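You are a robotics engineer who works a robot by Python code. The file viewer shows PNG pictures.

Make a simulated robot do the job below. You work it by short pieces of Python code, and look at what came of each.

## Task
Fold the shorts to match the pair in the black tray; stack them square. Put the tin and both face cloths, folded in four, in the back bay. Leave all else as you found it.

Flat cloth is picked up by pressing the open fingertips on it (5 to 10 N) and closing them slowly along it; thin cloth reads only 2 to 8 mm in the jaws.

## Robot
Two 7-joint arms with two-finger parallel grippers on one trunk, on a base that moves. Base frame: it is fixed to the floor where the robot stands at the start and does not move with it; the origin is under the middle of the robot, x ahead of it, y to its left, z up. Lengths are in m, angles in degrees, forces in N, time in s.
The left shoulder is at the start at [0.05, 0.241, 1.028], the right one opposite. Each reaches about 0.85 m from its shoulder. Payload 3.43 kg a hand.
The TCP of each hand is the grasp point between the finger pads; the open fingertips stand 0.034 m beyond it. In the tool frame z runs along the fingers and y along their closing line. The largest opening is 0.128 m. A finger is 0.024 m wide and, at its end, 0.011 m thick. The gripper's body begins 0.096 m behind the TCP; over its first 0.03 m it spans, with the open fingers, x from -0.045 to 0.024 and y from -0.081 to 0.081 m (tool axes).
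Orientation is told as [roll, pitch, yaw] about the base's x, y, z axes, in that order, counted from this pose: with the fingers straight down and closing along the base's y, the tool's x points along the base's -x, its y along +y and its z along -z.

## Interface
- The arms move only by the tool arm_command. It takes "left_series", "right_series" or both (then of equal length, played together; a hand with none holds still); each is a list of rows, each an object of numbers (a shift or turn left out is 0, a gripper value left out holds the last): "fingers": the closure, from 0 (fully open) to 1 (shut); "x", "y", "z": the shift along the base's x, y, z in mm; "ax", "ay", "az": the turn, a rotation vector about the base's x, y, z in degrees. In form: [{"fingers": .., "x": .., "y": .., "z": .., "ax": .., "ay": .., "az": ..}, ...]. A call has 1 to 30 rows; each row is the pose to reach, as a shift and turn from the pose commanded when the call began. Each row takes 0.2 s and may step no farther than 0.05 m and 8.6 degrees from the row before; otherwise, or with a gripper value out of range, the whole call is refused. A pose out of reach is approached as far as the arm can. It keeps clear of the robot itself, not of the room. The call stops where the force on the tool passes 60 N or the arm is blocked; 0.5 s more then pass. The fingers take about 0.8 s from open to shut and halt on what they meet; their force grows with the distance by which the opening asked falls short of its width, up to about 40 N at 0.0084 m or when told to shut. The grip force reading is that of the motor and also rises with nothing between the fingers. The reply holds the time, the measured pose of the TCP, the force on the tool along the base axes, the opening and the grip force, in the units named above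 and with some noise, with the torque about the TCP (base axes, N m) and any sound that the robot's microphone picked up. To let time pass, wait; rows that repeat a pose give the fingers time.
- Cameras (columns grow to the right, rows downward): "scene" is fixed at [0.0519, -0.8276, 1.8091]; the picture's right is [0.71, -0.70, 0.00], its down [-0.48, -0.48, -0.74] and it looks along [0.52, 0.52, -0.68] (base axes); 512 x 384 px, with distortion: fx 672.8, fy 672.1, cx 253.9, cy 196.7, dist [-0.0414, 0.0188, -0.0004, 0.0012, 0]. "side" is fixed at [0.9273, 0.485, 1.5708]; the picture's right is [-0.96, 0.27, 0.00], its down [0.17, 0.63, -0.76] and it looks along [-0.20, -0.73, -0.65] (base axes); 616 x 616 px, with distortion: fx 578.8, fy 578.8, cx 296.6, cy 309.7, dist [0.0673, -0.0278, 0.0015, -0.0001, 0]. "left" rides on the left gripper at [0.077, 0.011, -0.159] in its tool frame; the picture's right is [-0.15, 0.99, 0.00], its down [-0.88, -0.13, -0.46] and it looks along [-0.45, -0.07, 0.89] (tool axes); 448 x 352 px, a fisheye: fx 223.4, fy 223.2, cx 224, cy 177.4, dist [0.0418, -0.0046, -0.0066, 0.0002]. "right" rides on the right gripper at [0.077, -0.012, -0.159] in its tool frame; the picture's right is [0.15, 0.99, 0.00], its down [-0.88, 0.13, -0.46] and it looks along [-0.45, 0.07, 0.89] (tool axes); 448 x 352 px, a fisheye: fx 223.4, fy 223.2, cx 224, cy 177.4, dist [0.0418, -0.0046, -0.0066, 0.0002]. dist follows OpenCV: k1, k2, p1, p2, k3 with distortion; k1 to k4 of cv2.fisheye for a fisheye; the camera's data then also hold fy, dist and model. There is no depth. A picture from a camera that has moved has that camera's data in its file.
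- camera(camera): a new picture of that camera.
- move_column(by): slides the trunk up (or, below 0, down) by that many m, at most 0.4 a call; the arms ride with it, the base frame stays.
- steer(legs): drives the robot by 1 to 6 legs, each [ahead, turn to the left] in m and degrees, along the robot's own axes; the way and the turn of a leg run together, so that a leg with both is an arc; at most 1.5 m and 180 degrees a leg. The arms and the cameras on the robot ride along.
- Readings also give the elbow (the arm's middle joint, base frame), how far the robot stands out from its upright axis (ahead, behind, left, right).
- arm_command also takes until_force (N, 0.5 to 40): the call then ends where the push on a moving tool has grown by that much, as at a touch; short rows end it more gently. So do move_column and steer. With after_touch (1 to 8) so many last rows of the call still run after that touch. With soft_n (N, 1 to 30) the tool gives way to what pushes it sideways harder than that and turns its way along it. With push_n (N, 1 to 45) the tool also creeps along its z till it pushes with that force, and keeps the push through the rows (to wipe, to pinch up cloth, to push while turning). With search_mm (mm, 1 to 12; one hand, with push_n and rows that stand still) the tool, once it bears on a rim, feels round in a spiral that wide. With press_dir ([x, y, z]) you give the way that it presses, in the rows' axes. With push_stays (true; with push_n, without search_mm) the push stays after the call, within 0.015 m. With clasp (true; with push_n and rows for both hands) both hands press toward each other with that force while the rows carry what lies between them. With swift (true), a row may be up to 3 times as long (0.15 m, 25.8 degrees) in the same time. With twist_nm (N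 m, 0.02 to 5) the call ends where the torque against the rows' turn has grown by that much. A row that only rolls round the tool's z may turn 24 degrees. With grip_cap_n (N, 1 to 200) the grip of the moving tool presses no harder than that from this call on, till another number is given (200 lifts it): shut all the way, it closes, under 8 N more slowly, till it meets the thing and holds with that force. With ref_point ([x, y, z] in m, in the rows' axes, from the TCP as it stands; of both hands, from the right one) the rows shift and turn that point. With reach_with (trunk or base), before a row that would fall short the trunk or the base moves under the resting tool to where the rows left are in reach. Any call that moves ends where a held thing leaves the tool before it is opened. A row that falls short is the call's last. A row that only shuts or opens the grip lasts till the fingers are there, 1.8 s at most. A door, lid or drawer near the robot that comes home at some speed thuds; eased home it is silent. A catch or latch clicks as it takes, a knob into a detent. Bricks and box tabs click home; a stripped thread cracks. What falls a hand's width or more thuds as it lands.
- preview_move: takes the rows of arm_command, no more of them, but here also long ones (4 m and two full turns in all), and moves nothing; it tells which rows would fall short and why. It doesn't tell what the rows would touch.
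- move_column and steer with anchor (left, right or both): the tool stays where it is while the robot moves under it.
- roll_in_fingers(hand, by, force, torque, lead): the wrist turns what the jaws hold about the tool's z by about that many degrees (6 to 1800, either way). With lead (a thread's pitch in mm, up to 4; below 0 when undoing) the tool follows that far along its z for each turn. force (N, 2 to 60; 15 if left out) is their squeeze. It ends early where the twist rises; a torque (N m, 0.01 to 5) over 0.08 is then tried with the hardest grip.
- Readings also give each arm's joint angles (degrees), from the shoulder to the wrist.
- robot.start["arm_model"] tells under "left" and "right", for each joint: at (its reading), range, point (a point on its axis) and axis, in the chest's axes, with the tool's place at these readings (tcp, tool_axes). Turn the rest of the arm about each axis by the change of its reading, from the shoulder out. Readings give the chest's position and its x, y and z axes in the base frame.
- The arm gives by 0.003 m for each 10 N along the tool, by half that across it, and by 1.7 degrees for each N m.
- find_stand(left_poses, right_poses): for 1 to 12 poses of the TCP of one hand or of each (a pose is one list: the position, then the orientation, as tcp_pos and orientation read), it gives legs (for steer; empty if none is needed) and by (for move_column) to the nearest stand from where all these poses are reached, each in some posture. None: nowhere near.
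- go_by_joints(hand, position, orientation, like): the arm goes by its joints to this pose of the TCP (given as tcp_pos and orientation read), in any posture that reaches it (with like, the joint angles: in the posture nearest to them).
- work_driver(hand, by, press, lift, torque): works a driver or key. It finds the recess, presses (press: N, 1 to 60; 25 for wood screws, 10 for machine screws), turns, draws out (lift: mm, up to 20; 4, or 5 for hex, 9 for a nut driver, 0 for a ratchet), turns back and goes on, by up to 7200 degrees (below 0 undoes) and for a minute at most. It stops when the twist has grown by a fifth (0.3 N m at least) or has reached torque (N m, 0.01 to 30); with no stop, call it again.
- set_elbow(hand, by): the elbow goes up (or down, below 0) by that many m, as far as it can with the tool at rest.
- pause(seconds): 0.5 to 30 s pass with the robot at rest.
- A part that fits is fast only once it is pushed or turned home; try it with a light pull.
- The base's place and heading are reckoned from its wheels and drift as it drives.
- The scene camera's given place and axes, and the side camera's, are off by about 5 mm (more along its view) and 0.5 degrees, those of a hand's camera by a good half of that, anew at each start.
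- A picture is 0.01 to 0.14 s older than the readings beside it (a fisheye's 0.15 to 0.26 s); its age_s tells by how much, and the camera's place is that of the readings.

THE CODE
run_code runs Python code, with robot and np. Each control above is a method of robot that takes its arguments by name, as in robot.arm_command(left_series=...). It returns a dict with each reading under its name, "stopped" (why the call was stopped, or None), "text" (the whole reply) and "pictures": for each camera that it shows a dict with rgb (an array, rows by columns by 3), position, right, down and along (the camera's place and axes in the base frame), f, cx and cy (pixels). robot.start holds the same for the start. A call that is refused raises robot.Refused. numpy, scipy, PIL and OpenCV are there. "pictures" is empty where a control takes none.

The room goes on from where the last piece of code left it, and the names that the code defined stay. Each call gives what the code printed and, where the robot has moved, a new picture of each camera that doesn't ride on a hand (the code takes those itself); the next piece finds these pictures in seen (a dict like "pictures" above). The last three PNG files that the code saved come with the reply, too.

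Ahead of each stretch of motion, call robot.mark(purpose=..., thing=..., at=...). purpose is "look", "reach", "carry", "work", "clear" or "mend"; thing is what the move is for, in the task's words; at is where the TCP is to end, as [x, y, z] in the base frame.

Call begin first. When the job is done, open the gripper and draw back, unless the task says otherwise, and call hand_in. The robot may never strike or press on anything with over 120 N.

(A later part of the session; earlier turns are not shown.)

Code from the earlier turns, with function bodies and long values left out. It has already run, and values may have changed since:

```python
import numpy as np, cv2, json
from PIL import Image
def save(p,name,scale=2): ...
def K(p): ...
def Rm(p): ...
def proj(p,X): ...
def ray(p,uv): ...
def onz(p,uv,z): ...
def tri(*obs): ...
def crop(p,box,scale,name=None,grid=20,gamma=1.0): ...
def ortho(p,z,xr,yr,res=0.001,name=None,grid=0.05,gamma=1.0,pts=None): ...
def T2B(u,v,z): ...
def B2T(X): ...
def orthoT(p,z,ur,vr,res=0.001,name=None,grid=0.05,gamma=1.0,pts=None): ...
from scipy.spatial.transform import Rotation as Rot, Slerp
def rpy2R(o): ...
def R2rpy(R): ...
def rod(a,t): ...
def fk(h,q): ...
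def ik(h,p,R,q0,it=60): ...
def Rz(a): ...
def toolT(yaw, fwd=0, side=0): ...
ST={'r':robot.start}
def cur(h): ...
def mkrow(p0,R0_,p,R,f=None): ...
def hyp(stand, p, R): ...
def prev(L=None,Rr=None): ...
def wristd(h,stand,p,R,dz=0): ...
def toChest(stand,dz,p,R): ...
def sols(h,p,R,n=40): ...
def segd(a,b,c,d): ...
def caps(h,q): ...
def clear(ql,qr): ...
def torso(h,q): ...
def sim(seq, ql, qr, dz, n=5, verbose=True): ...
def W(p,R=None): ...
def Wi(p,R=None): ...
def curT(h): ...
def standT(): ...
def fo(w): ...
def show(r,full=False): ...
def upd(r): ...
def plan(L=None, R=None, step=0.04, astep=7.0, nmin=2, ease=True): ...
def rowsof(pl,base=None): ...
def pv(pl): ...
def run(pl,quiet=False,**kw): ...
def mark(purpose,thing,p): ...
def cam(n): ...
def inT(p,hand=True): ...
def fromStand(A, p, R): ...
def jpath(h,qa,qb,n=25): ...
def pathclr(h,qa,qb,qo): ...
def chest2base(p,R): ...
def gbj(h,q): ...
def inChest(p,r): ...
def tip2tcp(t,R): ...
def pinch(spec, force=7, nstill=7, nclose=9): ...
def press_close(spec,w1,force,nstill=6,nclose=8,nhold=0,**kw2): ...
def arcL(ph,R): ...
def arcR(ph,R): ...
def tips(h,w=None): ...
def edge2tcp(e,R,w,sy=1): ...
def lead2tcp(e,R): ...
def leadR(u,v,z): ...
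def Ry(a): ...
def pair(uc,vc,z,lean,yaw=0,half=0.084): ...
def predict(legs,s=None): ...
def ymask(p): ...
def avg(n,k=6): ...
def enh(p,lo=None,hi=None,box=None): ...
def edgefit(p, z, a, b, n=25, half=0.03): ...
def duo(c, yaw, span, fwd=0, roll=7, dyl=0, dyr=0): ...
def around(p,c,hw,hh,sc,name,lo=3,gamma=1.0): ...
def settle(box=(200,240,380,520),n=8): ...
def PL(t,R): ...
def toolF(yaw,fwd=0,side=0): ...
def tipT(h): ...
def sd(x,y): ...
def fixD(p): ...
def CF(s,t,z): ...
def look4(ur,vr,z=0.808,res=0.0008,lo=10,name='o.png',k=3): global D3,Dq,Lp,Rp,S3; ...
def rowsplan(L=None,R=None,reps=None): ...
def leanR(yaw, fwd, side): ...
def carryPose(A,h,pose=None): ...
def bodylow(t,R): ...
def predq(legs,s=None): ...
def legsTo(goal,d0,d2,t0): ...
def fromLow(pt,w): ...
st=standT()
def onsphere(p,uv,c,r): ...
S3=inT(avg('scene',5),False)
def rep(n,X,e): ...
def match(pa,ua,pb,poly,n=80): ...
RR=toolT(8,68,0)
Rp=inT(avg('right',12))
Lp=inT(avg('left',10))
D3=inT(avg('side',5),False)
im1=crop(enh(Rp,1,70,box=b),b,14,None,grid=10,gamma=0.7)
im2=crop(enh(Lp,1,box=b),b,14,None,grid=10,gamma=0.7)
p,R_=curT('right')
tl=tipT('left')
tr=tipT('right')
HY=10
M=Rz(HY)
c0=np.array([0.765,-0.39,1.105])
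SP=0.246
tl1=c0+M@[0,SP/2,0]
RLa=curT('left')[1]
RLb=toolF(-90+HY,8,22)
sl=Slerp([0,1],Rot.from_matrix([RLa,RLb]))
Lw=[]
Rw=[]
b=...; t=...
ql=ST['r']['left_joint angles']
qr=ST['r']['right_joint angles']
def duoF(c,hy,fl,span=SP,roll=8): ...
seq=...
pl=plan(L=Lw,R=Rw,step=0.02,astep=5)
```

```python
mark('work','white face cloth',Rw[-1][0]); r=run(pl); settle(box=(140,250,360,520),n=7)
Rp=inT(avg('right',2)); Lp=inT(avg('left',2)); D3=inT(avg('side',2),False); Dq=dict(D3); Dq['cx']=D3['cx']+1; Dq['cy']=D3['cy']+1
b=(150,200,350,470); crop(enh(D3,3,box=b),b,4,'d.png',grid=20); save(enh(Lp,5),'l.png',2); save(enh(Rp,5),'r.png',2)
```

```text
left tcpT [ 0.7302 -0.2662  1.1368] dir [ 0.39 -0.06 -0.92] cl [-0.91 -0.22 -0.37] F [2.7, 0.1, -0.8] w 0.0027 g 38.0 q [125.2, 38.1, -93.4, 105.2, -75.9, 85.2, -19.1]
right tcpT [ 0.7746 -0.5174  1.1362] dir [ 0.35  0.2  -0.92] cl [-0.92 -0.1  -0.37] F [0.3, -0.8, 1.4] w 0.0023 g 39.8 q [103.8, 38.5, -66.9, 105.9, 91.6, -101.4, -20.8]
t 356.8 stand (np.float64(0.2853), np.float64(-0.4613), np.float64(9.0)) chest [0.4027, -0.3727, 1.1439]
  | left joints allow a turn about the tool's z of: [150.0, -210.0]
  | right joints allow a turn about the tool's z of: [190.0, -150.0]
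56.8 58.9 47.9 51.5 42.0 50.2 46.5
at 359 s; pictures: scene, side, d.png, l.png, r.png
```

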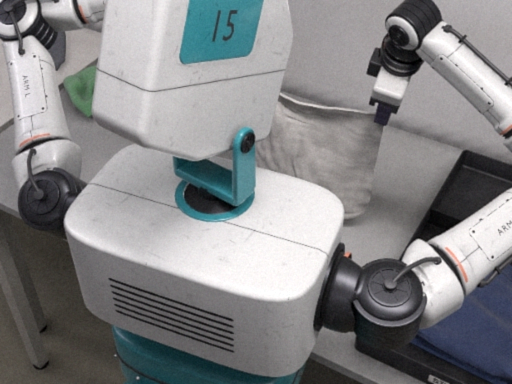

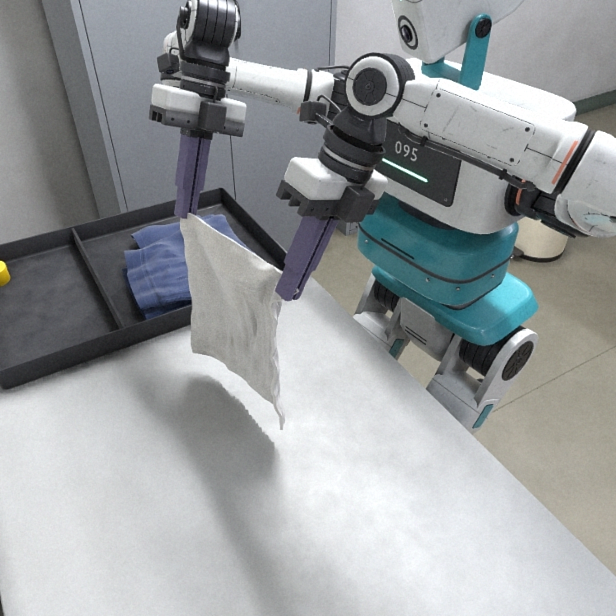

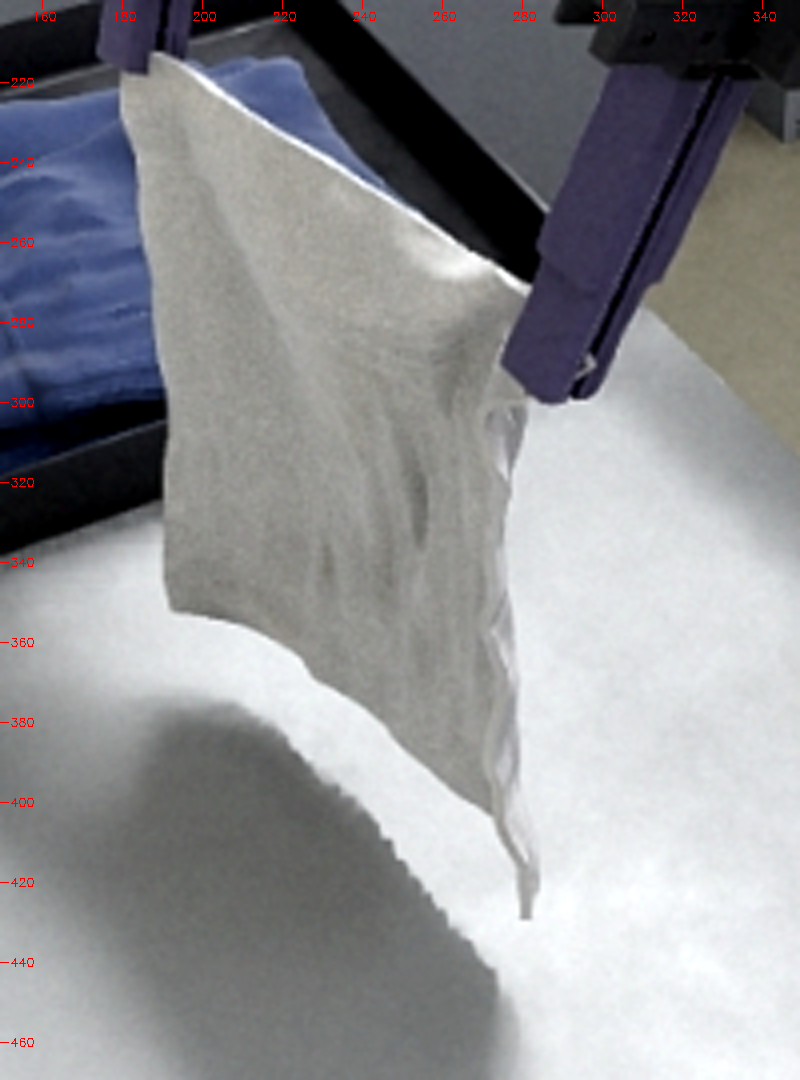

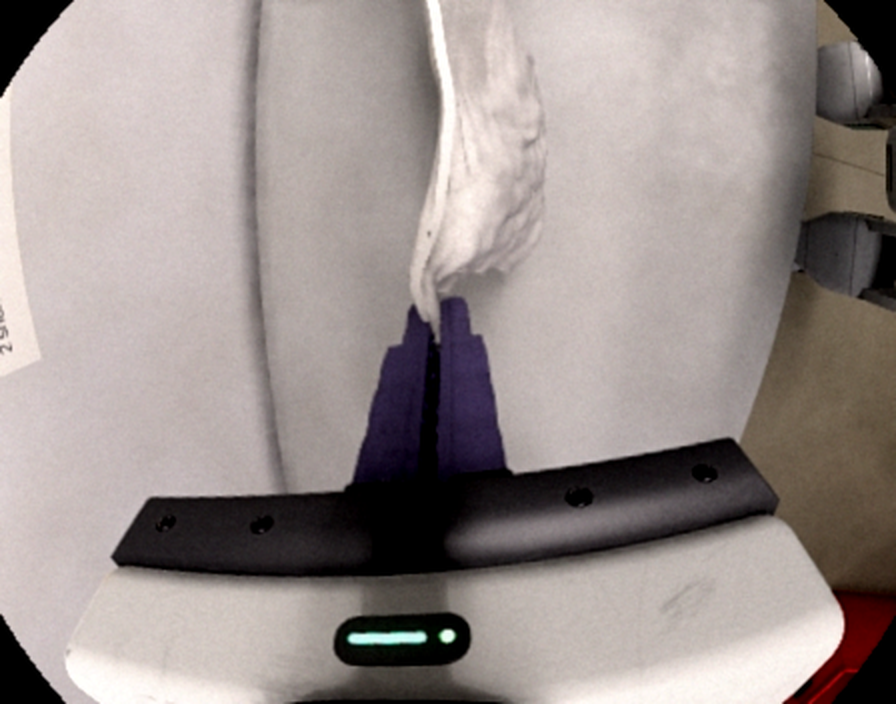

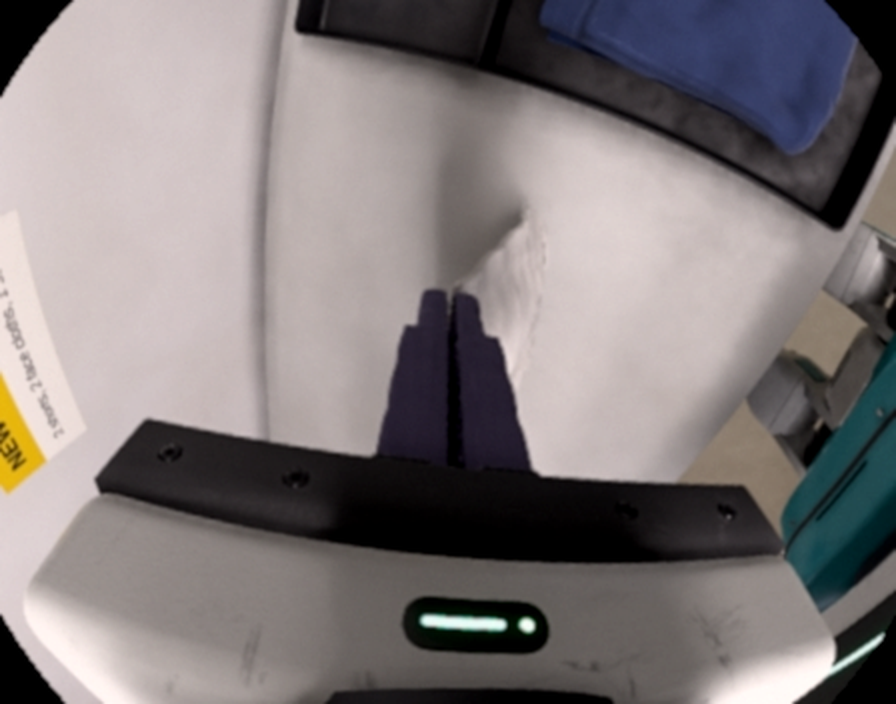

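```python
way=[(0.028,1.072,23),(0.065,1.032,25),(0.115,0.985,28),(0.175,0.942,32),(0.25,0.907,36)]
W2=[duoF(np.r_[(c0+M@[s,0,0])[:2],z],HY,f,span=0.248) for s,z,f in way]
Lw=[(*a,None) for a,b in W2]; Rw=[(*b,None) for a,b in W2]
pl=plan(L=Lw,R=Rw,step=0.02,astep=4); t=pv(pl); print(len(pl['left']),t)
def look4(ur,vr,z=0.806,res=0.0008,lo=10,name='o.png',k=3,off=(1,1)):
    global D3,S3,Lp,Rp,Dq
    D3=inT(avg('side',k),False); S3=inT(avg('scene',k),False); Lp=inT(avg('left',k)); Rp=inT(avg('right',k)); Dq=dict(D3); Dq['cx']=D3['cx']+off[0]; Dq['cy']=D3['cy']+off[1]
    ims=[ortho(enh(p,lo),z,ur,vr,res) for p in (Dq,S3,Lp,Rp)]
    Image.fromarray(np.vstack([np.hstack(ims[:2]),np.hstack(ims[2:])])).save(name)
if t.startswith('every'):
    mark('work','white face cloth',Lw[-1][0]); r=run(pl)
    look4((0.76,1.08),(-0.58,-0.18))
    b=(40,320,260,500); crop(enh(D3,15,box=b),b,4.5,'d.png',grid=20)
```

```text
20 every row is in reach
left tcpT [ 0.9697 -0.2241  0.9341] dir [ 0.6  -0.01 -0.8 ] cl [-0.78 -0.22 -0.58] F [1.9, 0.0, -0.3] w 0.0027 g 38.6 q [96.2, 21.6, -105.3, 66.8, -104.4, 51.3, -32.6]
right tcpT [ 1.014  -0.4757  0.9343] dir [ 0.55  0.21 -0.81] cl [-0.81 -0.07 -0.58] F [0.2, 0.0, 1.0] w 0.0023 g 40.1 q [83.1, 23.3, -80.9, 65.7, 61.9, -62.1, -42.4]
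t 362.9 stand (np.float64(0.2853), np.float64(-0.4613), np.float64(9.0)) chest [0.4029, -0.3728, 1.1433]
  | left joints allow a turn about the tool's z of: [140.0, -210.0]
  | right joints allow a turn about the tool's z of: [260.0, -130.0]
at 363 s; pictures: scene, side, o.png, d.png
```

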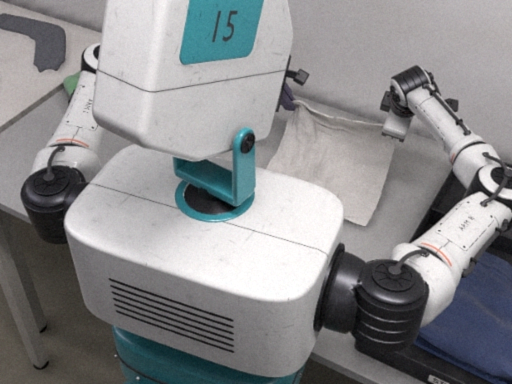

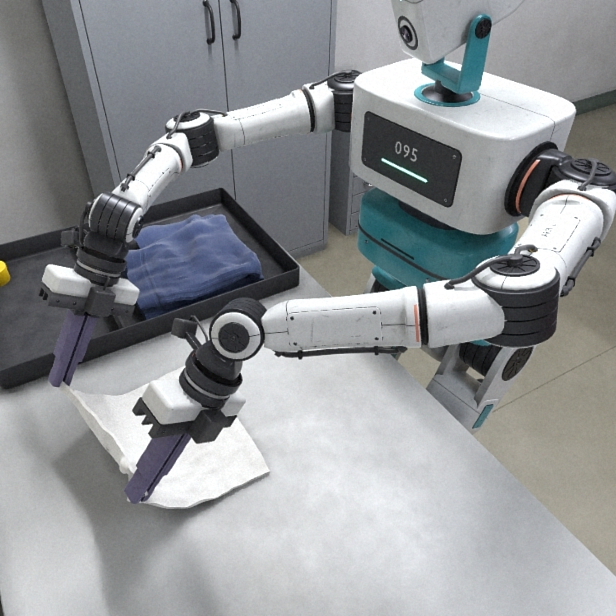

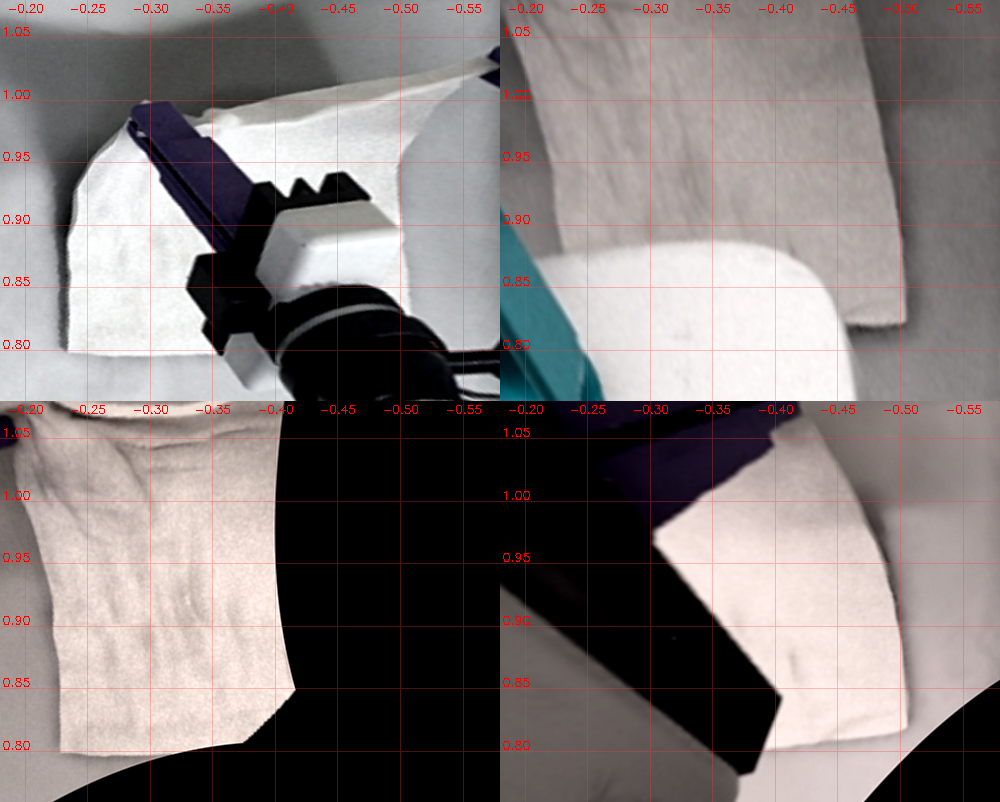

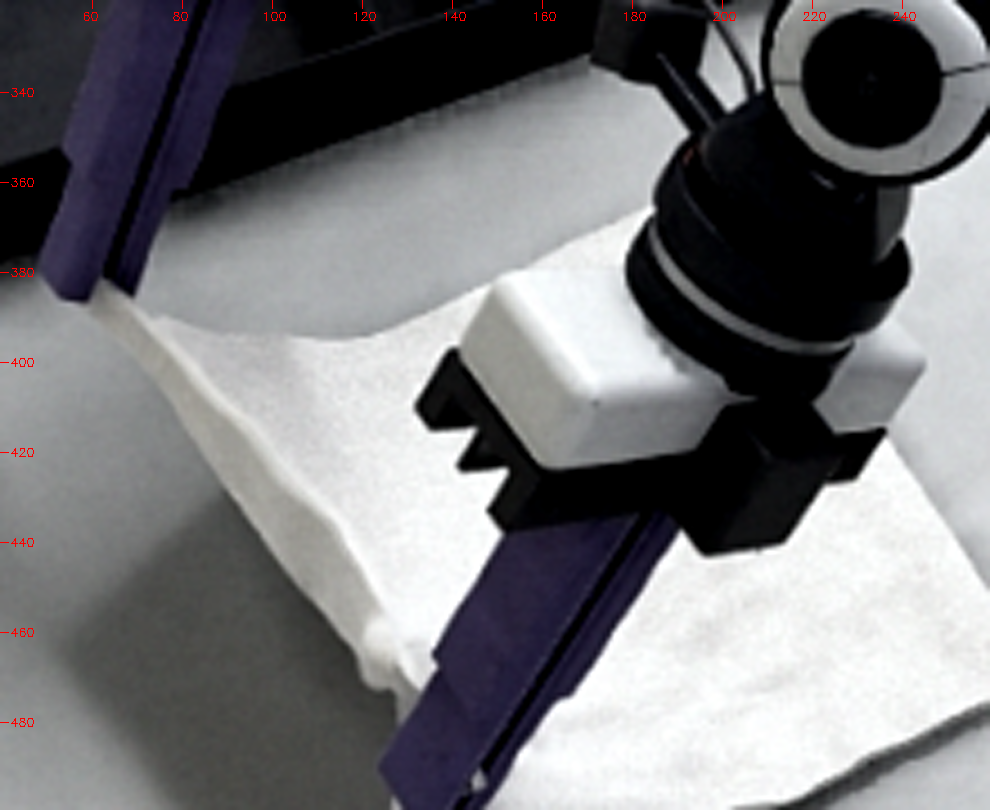

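```python
a,b=duoF(np.r_[(c0+M@[0.30,-0.004,0])[:2],0.90],HY+1,40,span=0.248)
pl=plan(L=[(*a,None)],R=[(*b,None)],step=0.015); t=pv(pl); print(len(pl['left']),t)
if t.startswith('every'):
    r=run(pl); look4((0.78,1.10),(-0.58,-0.18))
```

```text
5 every row is in reach
left tcpT [ 1.0143 -0.2212  0.9251] dir [ 0.66  0.02 -0.75] cl [-0.73 -0.23 -0.64] F [1.6, 0.1, -1.1] w 0.0027 g 38.4 q [92.6, 14.8, -105.2, 53.4, -106.6, 46.2, -34.6]
right tcpT [ 1.0635 -0.4713  0.9259] dir [ 0.61  0.23 -0.76] cl [-0.77 -0.05 -0.64] F [0.0, 0.0, 1.0] w 0.0023 g 40.0 q [81.6, 16.8, -79.5, 50.3, 61.3, -53.4, -50.2]
t 364.7 stand (np.float64(0.2852), np.float64(-0.4612), np.float64(9.0)) chest [0.4027, -0.3729, 1.1433]
  | left joints allow a turn about the tool's z of: [130.0, -220.0]
  | right joints allow a turn about the tool's z of: [260.0, -120.0]
at 365 s; pictures: scene, side, o.png
```

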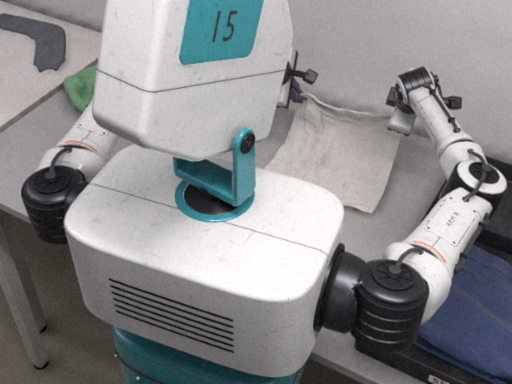

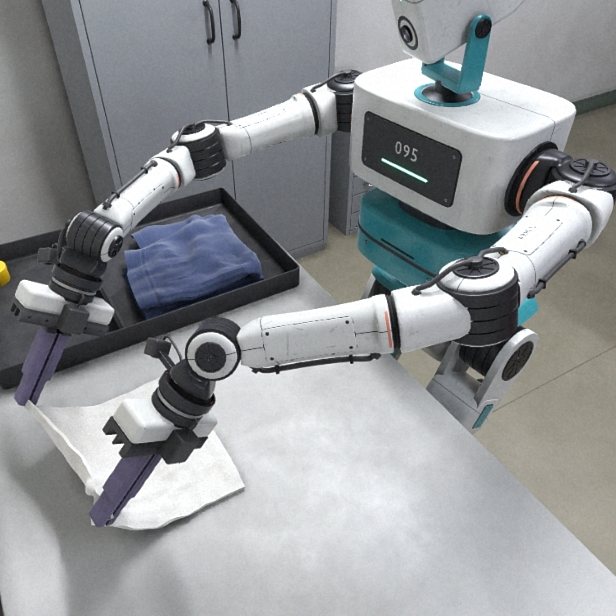

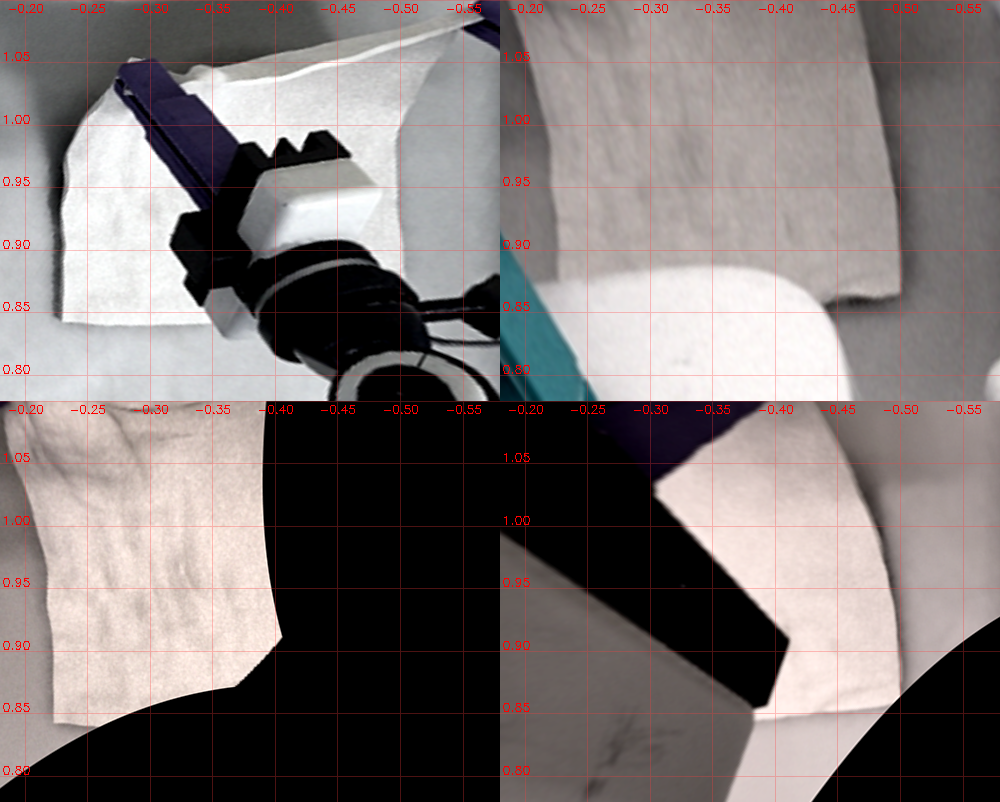

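```python
Cc=np.array([0.843,-0.223,0]); Dd=np.array([0.861,-0.500,0]); e2=(Cc-Dd)/np.linalg.norm(Cc-Dd); e1=np.array([e2[1],-e2[0],0]); ya=np.degrees(np.arctan2(e1[1],e1[0])); print(ya)
for h in('left','right'): q=tipT(h)-Cc; print(h,q@e1,-q@e2,q[2])
Lw=[(*PL(CF(s,t,z),toolF(-90+y,8,a)),None) for s,t,z,y,a in [(0.14,0.013,0.903,8,38),(0.085,0.014,0.885,5,41),(0.046,0.015,0.852,4,45),(0.026,0.015,0.823,4,47)]]
Rw=[(*PL(CF(s,t,z),toolT(90+y,8,-a)),None) for s,t,z,y,a in [(0.15,0.260,0.908,8,38),(0.08,0.262,0.889,5,41),(0.036,0.263,0.853,4,45),(0.014,0.264,0.823,4,47)]]
ql=ST['r']['left_joint angles']; qr=ST['r']['right_joint angles']
sim([(st,curT('left'),curT('right'))]+[(st,l[:2],r_[:2]) for l,r_ in zip(Lw,Rw)],ql,qr,0.116)
print(bodylow(CF(0.014,0.264,0.823),Rw[-1][1]))
pl=plan(L=Lw,R=Rw,step=0.018,astep=4); t=pv(pl); print(len(pl['left']),t)
if t.startswith('every'):
    mark('work','white face cloth',Lw[-1][0]); r=run(pl); look4((0.78,1.10),(-0.58,-0.18),z=0.81)
    b=(100,340,300,520); crop(enh(D3,15,box=b),b,5,'d.png',grid=20)
```

```text
3.717964103303156
left 0.19346812066799693 0.009937044597976378 0.8995236221254853
right 0.22523262658414803 0.2556435996334677 0.9001964367502526
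L [  92.   15. -105.   53. -106.   46.  -35.] 0.000 0.207 | R [ 82.  16. -79.  49.  62. -53. -51.] 0.000 0.206 | clr (np.float64(0.133), 4, 2)
L [  96.   24. -106.   71. -108.   49.  -30.] 0.000 0.228 | R [ 82.  27. -81.  76.  55. -64. -32.] 0.000 0.232 | clr (np.float64(0.133), 4, 2)
L [  96.   33. -109.   91. -123.   48.  -16.] 0.000 0.236 | R [ 78.  34. -84.  98.  43. -70. -13.] 0.000 0.217 | clr (np.float64(0.132), 4, 2)
L [  91.   38. -111.  102. -141.   49.   -2.] 0.000 0.219 | R [ 72.  36. -88. 109.  29. -73.  -1.] 0.000 0.183 | clr (np.float64(0.13), 4, 2)
L [  86.   40. -111.  106. -152.   51.    5.] 0.000 0.204 | R [ 68.  36. -91. 112.  21. -74.   5.] 0.000 0.161 | clr (np.float64(0.129), 4, 2)
([(np.float64(0.726), np.float64(-0.524), np.float64(0.849)), (np.float64(0.721), np.float64(-0.456), np.float64(0.858))], array([ 0.759, -0.606,  0.94 ]))
17 every row is in reach
left tcpT [ 0.8456 -0.2349  0.8461] dir [ 0.73 -0.05 -0.68] cl [-0.68 -0.15 -0.72] F [3.2, -0.8, -1.8] w 0.0027 g 38.4 q [87.0, 39.0, -112.0, 105.8, -151.4, 50.5, 5.8]
right tcpT [ 0.8498 -0.4906  0.8461] dir [ 0.72  0.14 -0.68] cl [-0.69  0.05 -0.72] F [0.4, 1.0, 1.4] w 0.0023 g 40.1 q [68.3, 37.1, -91.5, 112.4, 20.8, -74.3, 5.0]
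t 368.6 stand (np.float64(0.2853), np.float64(-0.4613), np.float64(9.0)) chest [0.4028, -0.3728, 1.1443]
  | left joints allow a turn about the tool's z of: [210.0, -220.0]
  | right joints allow a turn about the tool's z of: [230.0, -220.0]
at 369 s; pictures: scene, side, o.png, d.png
```

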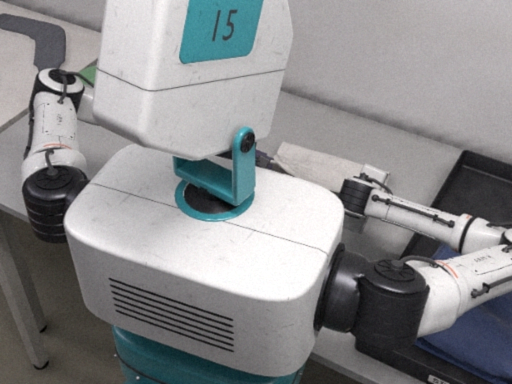

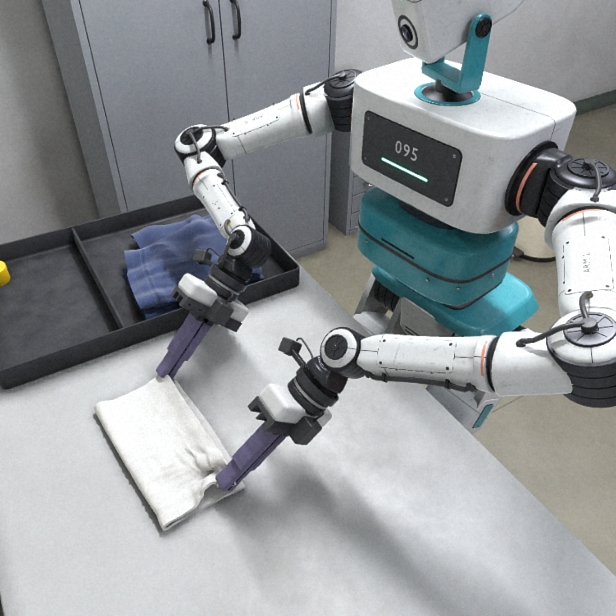

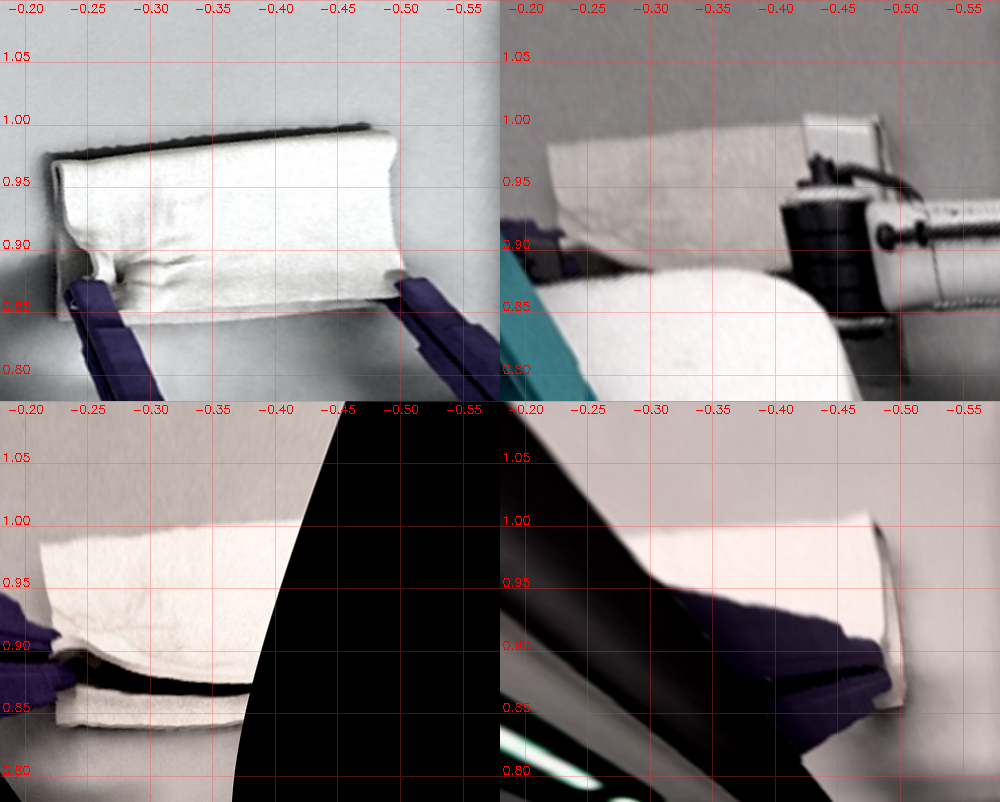

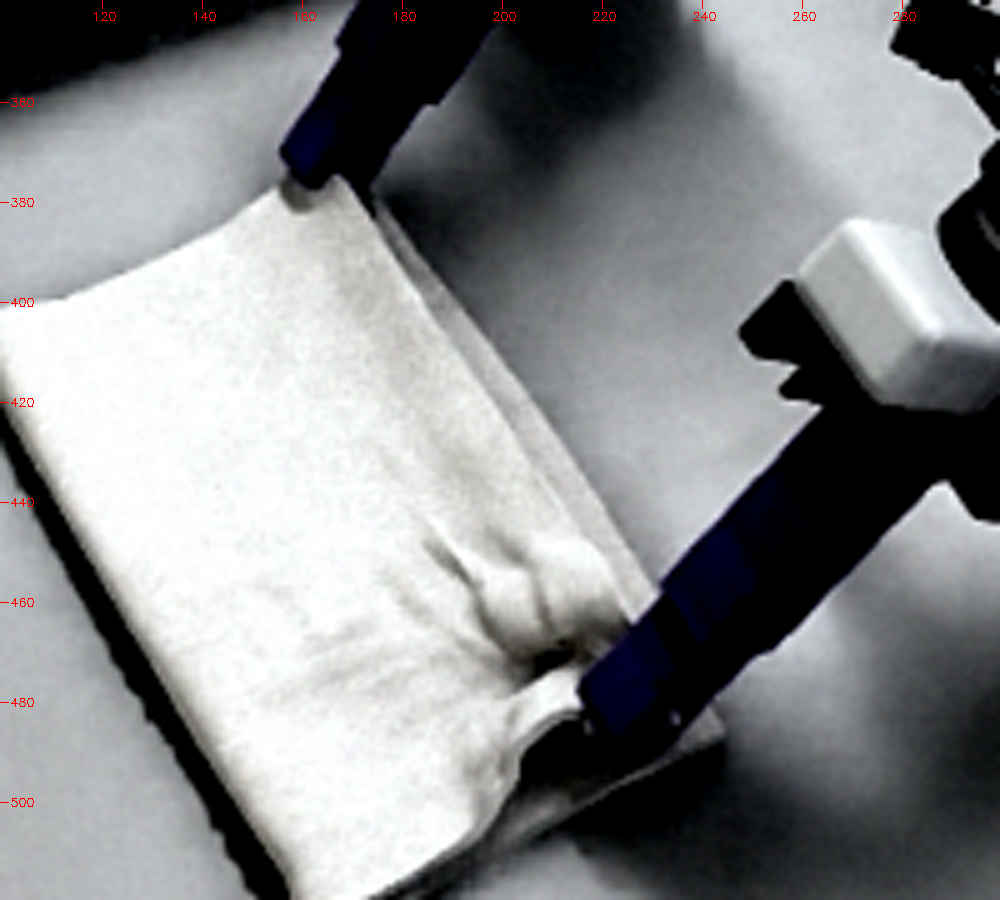

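```python
RLf=curT('left')[1]; RRf=curT('right')[1]; RP=toolT(ya+1,26,0)
Lw=[(*PL(CF(0.024,0.013,0.8235),RLf),fo(0.005)),(*PL(CF(0.022,0.012,0.826),RLf),fo(0.014)),(*PL(CF(0.021,0.012,0.827),RLf),fo(0.018)),(*PL(CF(0.018,0.011,0.827),RLf),None),
    (*PL(CF(-0.025,0.004,0.835),RLf),None),(*PL(CF(-0.055,-0.03,0.89),toolF(-84,12,38)),None),(*PL(CF(-0.07,-0.08,0.97),toolF(-80,14,32)),None)]
Rw=[(*PL(CF(0.012,0.264,0.8235),RRf),fo(0.005)),(*PL(CF(0.011,0.264,0.826),RRf),fo(0.014)),(*PL(CF(0.010,0.264,0.827),RRf),fo(0.018)),(*PL(CF(0.008,0.264,0.827),RRf),None),
    (*PL(CF(-0.03,0.268,0.835),RRf),None),(*PL(CF(-0.02,0.25,0.90),toolT(66,18,-28)),fo(0.035)),(*PL(CF(0.06,0.16,0.93),RP),fo(0.07))]
pl=rowsplan(Lw,Rw,[1,2,2,1,4,5,10]); t=pv(pl); print(t)
if t.startswith('every'):
    mark('clear','white face cloth',Rw[-1][0]); r=run(pl)
    look4((0.78,1.10),(-0.58,-0.18),z=0.81)
    b=(80,350,280,550); crop(enh(D3,15,box=b),b,5,'d.png',grid=20); save(enh(Rp,10),'r.png',2)
```

```text
every row is in reach
left tcpT [ 0.7486 -0.1438  0.9978] dir [ 0.56 -0.11 -0.82] cl [-0.81 -0.27 -0.52] F [2.5, -1.2, -1.4] w 0.0178 g 0.1 q [113.0, 65.3, -107.4, 120.8, -101.3, 60.1, -25.3]
right tcpT [ 0.8983 -0.3802  0.9601] dir [ 0.44  0.03 -0.9 ] cl [-0.07  1.   -0.  ] F [0.6, 0.4, 1.1] w 0.0698 g 0.1 q [75.8, 4.5, -62.2, 71.9, 43.3, -97.3, 59.2]
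t 374.1 stand (np.float64(0.2852), np.float64(-0.4612), np.float64(9.0)) chest [0.4027, -0.373, 1.1449]
  | left joints allow a turn about the tool's z of: [140.0, -200.0]
  | right joints allow a turn about the tool's z of: [140.0, -240.0]
at 374 s; pictures: scene, side, o.png, d.png, r.png
```

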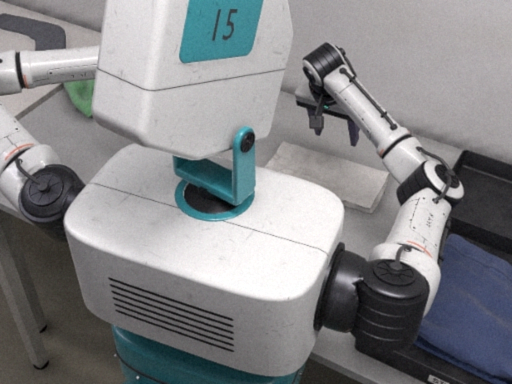

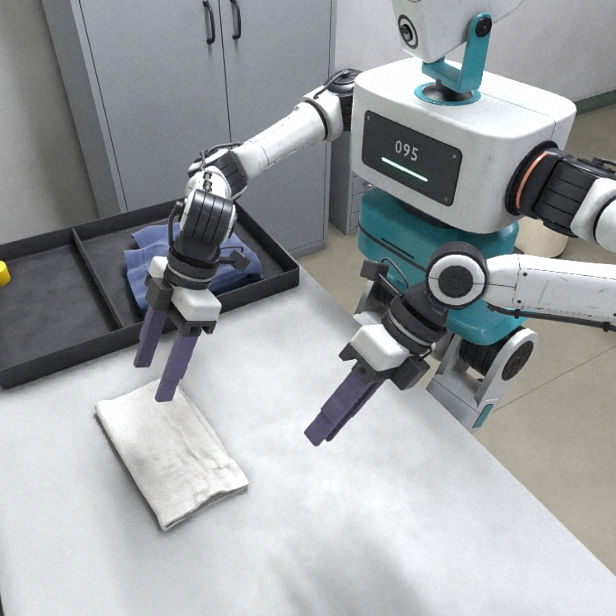

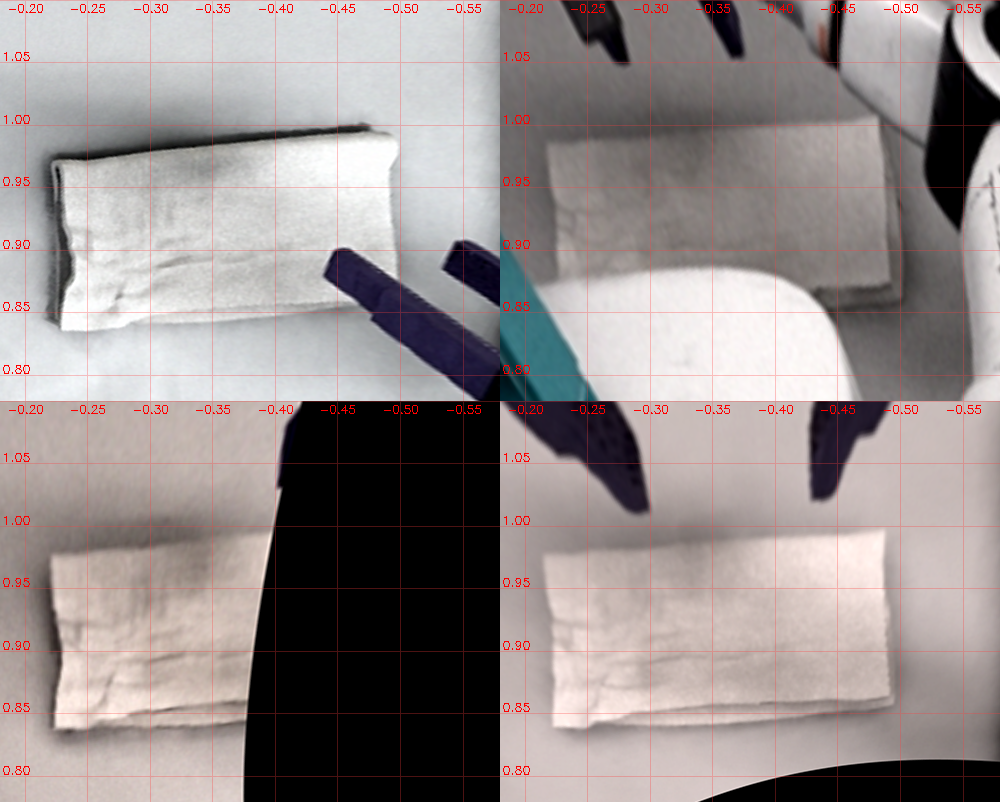

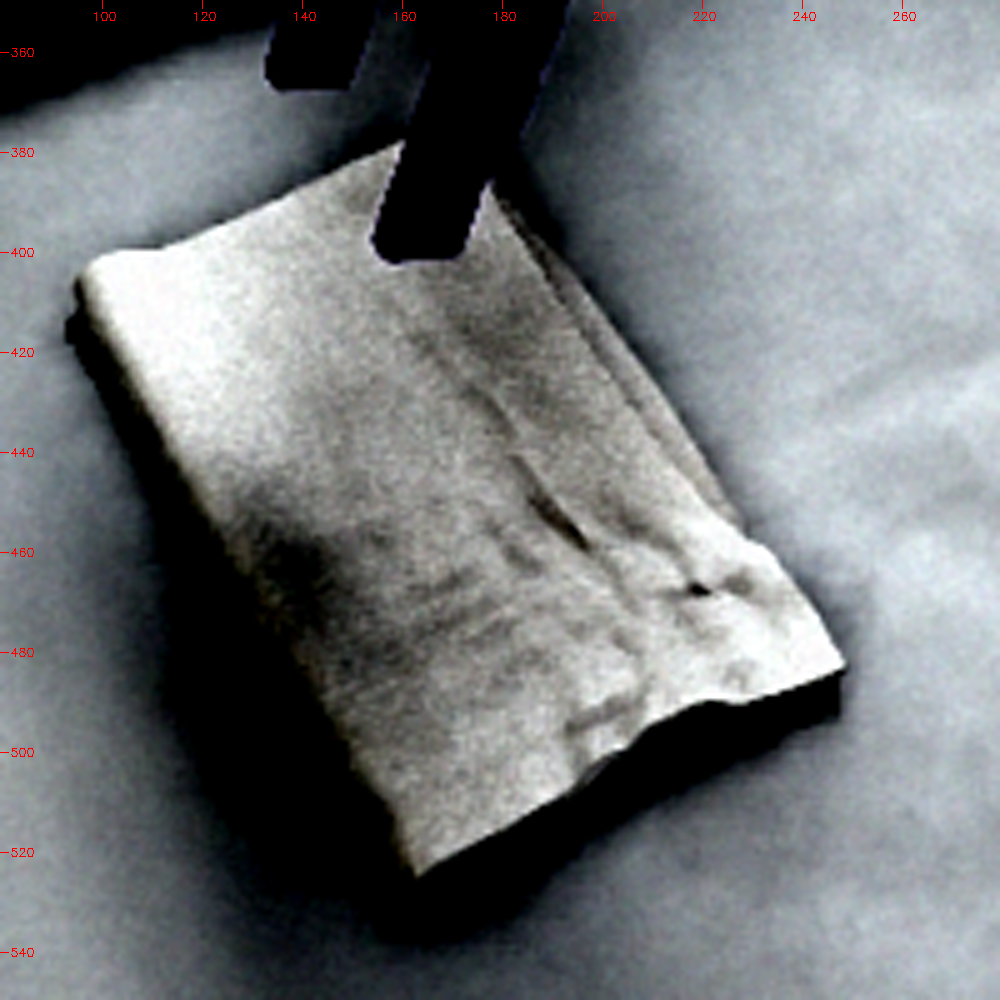

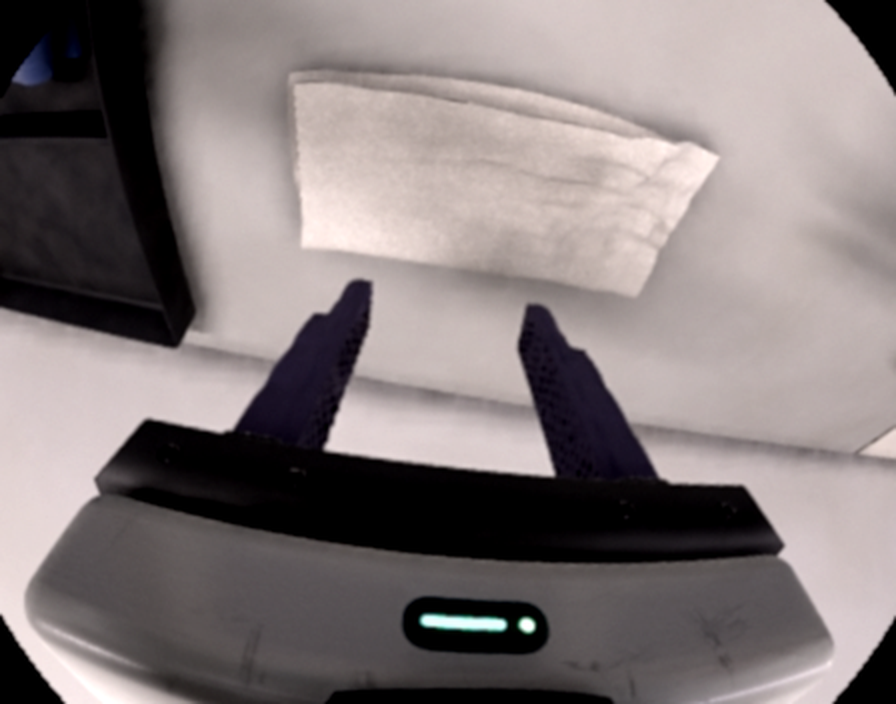

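```python
cs=[onz(Rp,uv,z) for uv,z in (((359,79),0.808),((144.5,36.5),0.805),((319,148),0.814),((151,123.5),0.814))]; print(np.round(cs,4))
mid=np.mean(cs,0); mid[2]=0; ax=(cs[0]+cs[2]-cs[1]-cs[3]); hy=np.degrees(np.arctan2(-ax[0],ax[1])); print(mid,hy)
print('wall',onz(Rp,(96,157),0.847).round(3),onz(Rp,(90,173),0.847).round(3),onz(Rp,(52,58),0.847).round(3))
E1=Rz(hy)@[1,0,0]; E2=Rz(hy)@[0,1,0]; FW=26
RP=toolT(hy,FW,0); tP=mid+E1*0.016+[0,0,0.822]
def rollway(tP,hy,vend,uend=0.99,lend=34):
    E1=Rz(hy)@[1,0,0]; E2=Rz(hy)@[0,1,0]; b=np.r_[tP[:2],0]
    w=[(b-E2*0.018+[0,0,0.834],leanR(hy,FW,9)),(b-E2*0.06+[0,0,0.852],leanR(hy,FW,22)),(b-E2*0.12+E1*0.006+[0,0,0.858],leanR(hy+5,FW,32))]
    w+=[(np.array([0.975,-0.545,0.864]),leanR(17,FW,36)),(np.array([1.003,-0.61,0.874]),leanR(14,FW,37)),(np.array([1.012,-0.68,0.862]),leanR(5,FW,37)),(np.array([1.008,-0.745,0.838]),leanR(0,FW,37))]
    if vend<-0.8: w+=[(np.array([0.999,-0.82,0.829]),leanR(-3,FW,36)),(np.array([uend,vend,0.826]),leanR(-3,FW,lend))]
    return w
way=rollway(tP,hy,-0.90)
ql=ST['r']['left_joint angles']; qr=ST['r']['right_joint angles']
for A in (st,predict([[-0.005,9]])):
    Lc=carryPose(A,'left'); print(A)
    sim([(A,Lc,curT('right')),(A,Lc,PL(tP,RP))]+[(A,Lc,PL(*w)) for w in way],ql,qr,0.116)
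for w in way[2:]: print(bodylow(*w))
```

```text
[[ 0.8419 -0.2205  0.808 ]
 [ 0.8601 -0.4961  0.805 ]
 [ 0.9726 -0.2153  0.814 ]
 [ 0.9934 -0.4849  0.814 ]]
[ 0.91698407 -0.35418378  0.        ] 4.088860852392003
wall [ 1.059 -0.58   0.847] [ 1.114 -0.609  0.847] [ 0.875 -0.608  0.847]
  -> 0.28 -0.462 18.0
(np.float64(0.2853), np.float64(-0.4613), np.float64(9.0))
L [ 113.   66. -107.  120. -101.   60.  -26.] 0.000 0.217 | R [ 76.   4. -62.  71.  43. -97.  59.] 0.000 0.175 | clr (np.float64(0.151), 4, 1)
L [ 113.   66. -107.  120. -101.   60.  -26.] 0.000 0.217 | R [ 69.  -2. -67.  56.  38. -82.  57.] 0.000 0.151 | clr (np.float64(0.123), 5, 3)
L [ 113.   66. -107.  120. -101.   60.  -26.] 0.000 0.217 | R [ 66.   7. -63.  68.  41. -80.  59.] 0.000 0.169 | clr (np.float64(0.13), 5, 3)
L [ 113.   66. -107.  120. -101.   60.  -26.] 0.000 0.217 | R [ 60.  20. -54.  80.  49. -73.  56.] 0.000 0.195 | clr (np.float64(0.171), 5, 3)
L [ 113.   66. -107.  120. -101.   60.  -26.] 0.000 0.217 | R [ 54.  31. -46.  81.  65. -66.  40.] 0.000 0.219 | clr (np.float64(0.245), 5, 3)
L [ 113.   66. -107.  120. -101.   60.  -26.] 0.000 0.217 | R [ 57.  34. -40.  64.  82. -71.  12.] 0.000 0.232 | clr (np.float64(0.334), 5, 3)
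L [ 113.   66. -107.  120. -101.   60.  -26.] 0.000 0.217 | R [ 60.  36. -37.  53.  86. -73.   4.] 0.000 0.241 | clr (np.float64(0.372), 0, 0)
L [ 113.   66. -107.  120. -101.   60.  -26.] 0.000 0.217 | R [ 56.  42. -35.  55.  86. -70.   7.] 0.000 0.253 | clr (np.float64(0.372), 0, 0)
L [ 113.   66. -107.  120. -101.   60.  -26.] 0.000 0.217 | R [ 52.  46. -32.  52.  88. -68.   3.] 0.000 0.262 | clr (np.float64(0.372), 0, 0)
L [ 113.   66. -107.  120. -101.   60.  -26.] 0.000 0.217 | R [ 51.  50. -29.  45.  91. -69.  -4.] 0.000 0.271 | clr (np.float64(0.372), 0, 0)
L [ 113.   66. -107.  120. -101.   60.  -26.] 0.000 0.217 | R [ 64.  48. -31.  19.  89. -75. -23.] 0.000 0.274 | clr (np.float64(0.372), 0, 0)
(np.float64(0.2803431472453832), np.float64(-0.46236602718236325), np.float64(18.0))
L [ 113.   66. -107.  120. -101.   60.  -26.] 0.000 0.217 | R [  73.   17.  -59.   82.   44. -101.   63.] 0.000 0.204 | clr (np.float64(0.224), 4, 1)
L [ 113.   66. -107.  120. -101.   60.  -26.] 0.000 0.217 | R [ 66.  12. -65.  69.  37. -87.  63.] 0.000 0.181 | clr (np.float64(0.215), 5, 3)
L [ 113.   66. -107.  120. -101.   60.  -26.] 0.000 0.217 | R [ 62.  20. -59.  79.  41. -83.  63.] 0.000 0.199 | clr (np.float64(0.221), 5, 3)
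L [ 113.   66. -107.  120. -101.   60.  -26.] 0.000 0.217 | R [ 55.  33. -51.  90.  50. -74.  61.] 0.000 0.224 | clr (np.float64(0.261), 5, 3)
L [ 113.   66. -107.  120. -101.   60.  -26.] 0.000 0.217 | R [ 48.  45. -42.  90.  68. -64.  45.] 0.000 0.252 | clr (np.float64(0.333), 5, 3)
L [ 113.   66. -107.  120. -101.   60.  -26.] 0.000 0.217 | R [ 48.  49. -36.  75.  87. -67.  16.] 0.000 0.266 | clr (np.float64(0.372), 0, 0)
L [ 113.   66. -107.  120. -101.   60.  -26.] 0.000 0.217 | R [ 50.  51. -33.  65.  91. -71.   8.] 0.000 0.274 | clr (np.float64(0.372), 0, 0)
L [ 113.   66. -107.  120. -101.   60.  -26.] 0.000 0.217 | R [ 44.  57. -29.  65.  93. -66.  10.] 0.000 0.286 | clr (np.float64(0.372), 0, 0)
L [ 113.   66. -107.  120. -101.   60.  -26.] 0.000 0.217 | R [ 37.  61. -26.  62.  98. -63.   5.] 0.000 0.294 | clr (np.float64(0.372), 0, 0)
L [ 113.   66. -107.  120. -101.   60.  -26.] 0.000 0.217 | R [ 34.  65. -23.  55. 102. -64.  -3.] 0.000 0.302 | clr (np.float64(0.372), 0, 0)
L [ 113.   66. -107.  120. -101.   60.  -26.] 0.000 0.217 | R [ 43.  64. -23.  35. 101. -73. -18.] 0.000 0.302 | clr (np.float64(0.372), 0, 0)
([(np.float64(0.89), np.float64(-0.608), np.float64(0.905)), (np.float64(0.953), np.float64(-0.614), np.float64(0.931))], array([ 0.797, -0.571,  0.954]))
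([(np.float64(0.937), np.float64(-0.69), np.float64(0.902)), (np.float64(1.002), np.float64(-0.689), np.float64(0.927))], array([ 0.841, -0.67 ,  0.954]))
([(np.float64(0.958), np.float64(-0.754), np.float64(0.91)), (np.float64(1.022), np.float64(-0.757), np.float64(0.934))], array([ 0.863, -0.729,  0.963]))
([(np.float64(0.945), np.float64(-0.815), np.float64(0.898)), (np.float64(1.008), np.float64(-0.828), np.float64(0.922))], array([ 0.855, -0.776,  0.951]))
([(np.float64(0.929), np.float64(-0.874), np.float64(0.874)), (np.float64(0.991), np.float64(-0.892), np.float64(0.898))], array([ 0.844, -0.827,  0.927]))
([(np.float64(0.914), np.float64(-0.944), np.float64(0.867)), (np.float64(0.975), np.float64(-0.965), np.float64(0.892))], array([ 0.831, -0.892,  0.919]))
([(np.float64(0.905), np.float64(-1.022), np.float64(0.869)), (np.float64(0.966), np.float64(-1.042), np.float64(0.894))], array([ 0.822, -0.968,  0.919]))
at 374 s; pictures: none, as the robot has not moved
```

```python
pl=plan(R=[(*PL(tP+[-0.003,-0.003,0.04],RP),fo(0.07)),(*PL(tP,RP),None)],step=0.03); t=pv(pl); print(t)
print(pv(plan(R=[(*PL(tP,RP),None)]+[(*PL(*w),None) for w in way],step=0.03)))
if t.startswith('every'):
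    mark('reach','white face cloth',tip2tcp(tP,RP)); r=run(pl,quiet=True)
    r=press_close({'right':[0,0,0]},0.0,10.5,nstill=6,nclose=17,nhold=3)
    look4((0.78,1.10),(-0.58,-0.18),z=0.81,k=2)
    b=(80,350,280,550); crop(enh(D3,15,box=b),b,5,'d.png',grid=20); save(enh(Rp,10),'r.png',2); print(tipT('right'))
```

```text
every row is in reach
every row is in reach
left tcpT [ 0.7481 -0.1441  0.9982] dir [ 0.56 -0.11 -0.82] cl [-0.81 -0.27 -0.52] F [2.9, -1.0, -1.6] w 0.0178 g 0.0 q [113.0, 65.3, -107.4, 120.8, -101.4, 60.0, -25.2]
right tcpT [ 0.9184 -0.3534  0.8409] dir [ 0.44  0.03 -0.9 ] cl [-0.08  1.    0.  ] F [-0.2, 0.0, 9.9] w 0.0101 g 40.3 q [67.2, -1.8, -66.6, 56.5, 35.7, -81.3, 57.2]
t 384.1 stand (np.float64(0.2852), np.float64(-0.4612), np.float64(9.0)) chest [0.402, -0.3732, 1.1449]
  | right joints allow a turn about the tool's z of: [130.0, -240.0]
[ 0.93345421 -0.35223243  0.81041946]
at 384 s; pictures: scene, side, o.png, d.png, r.png
```

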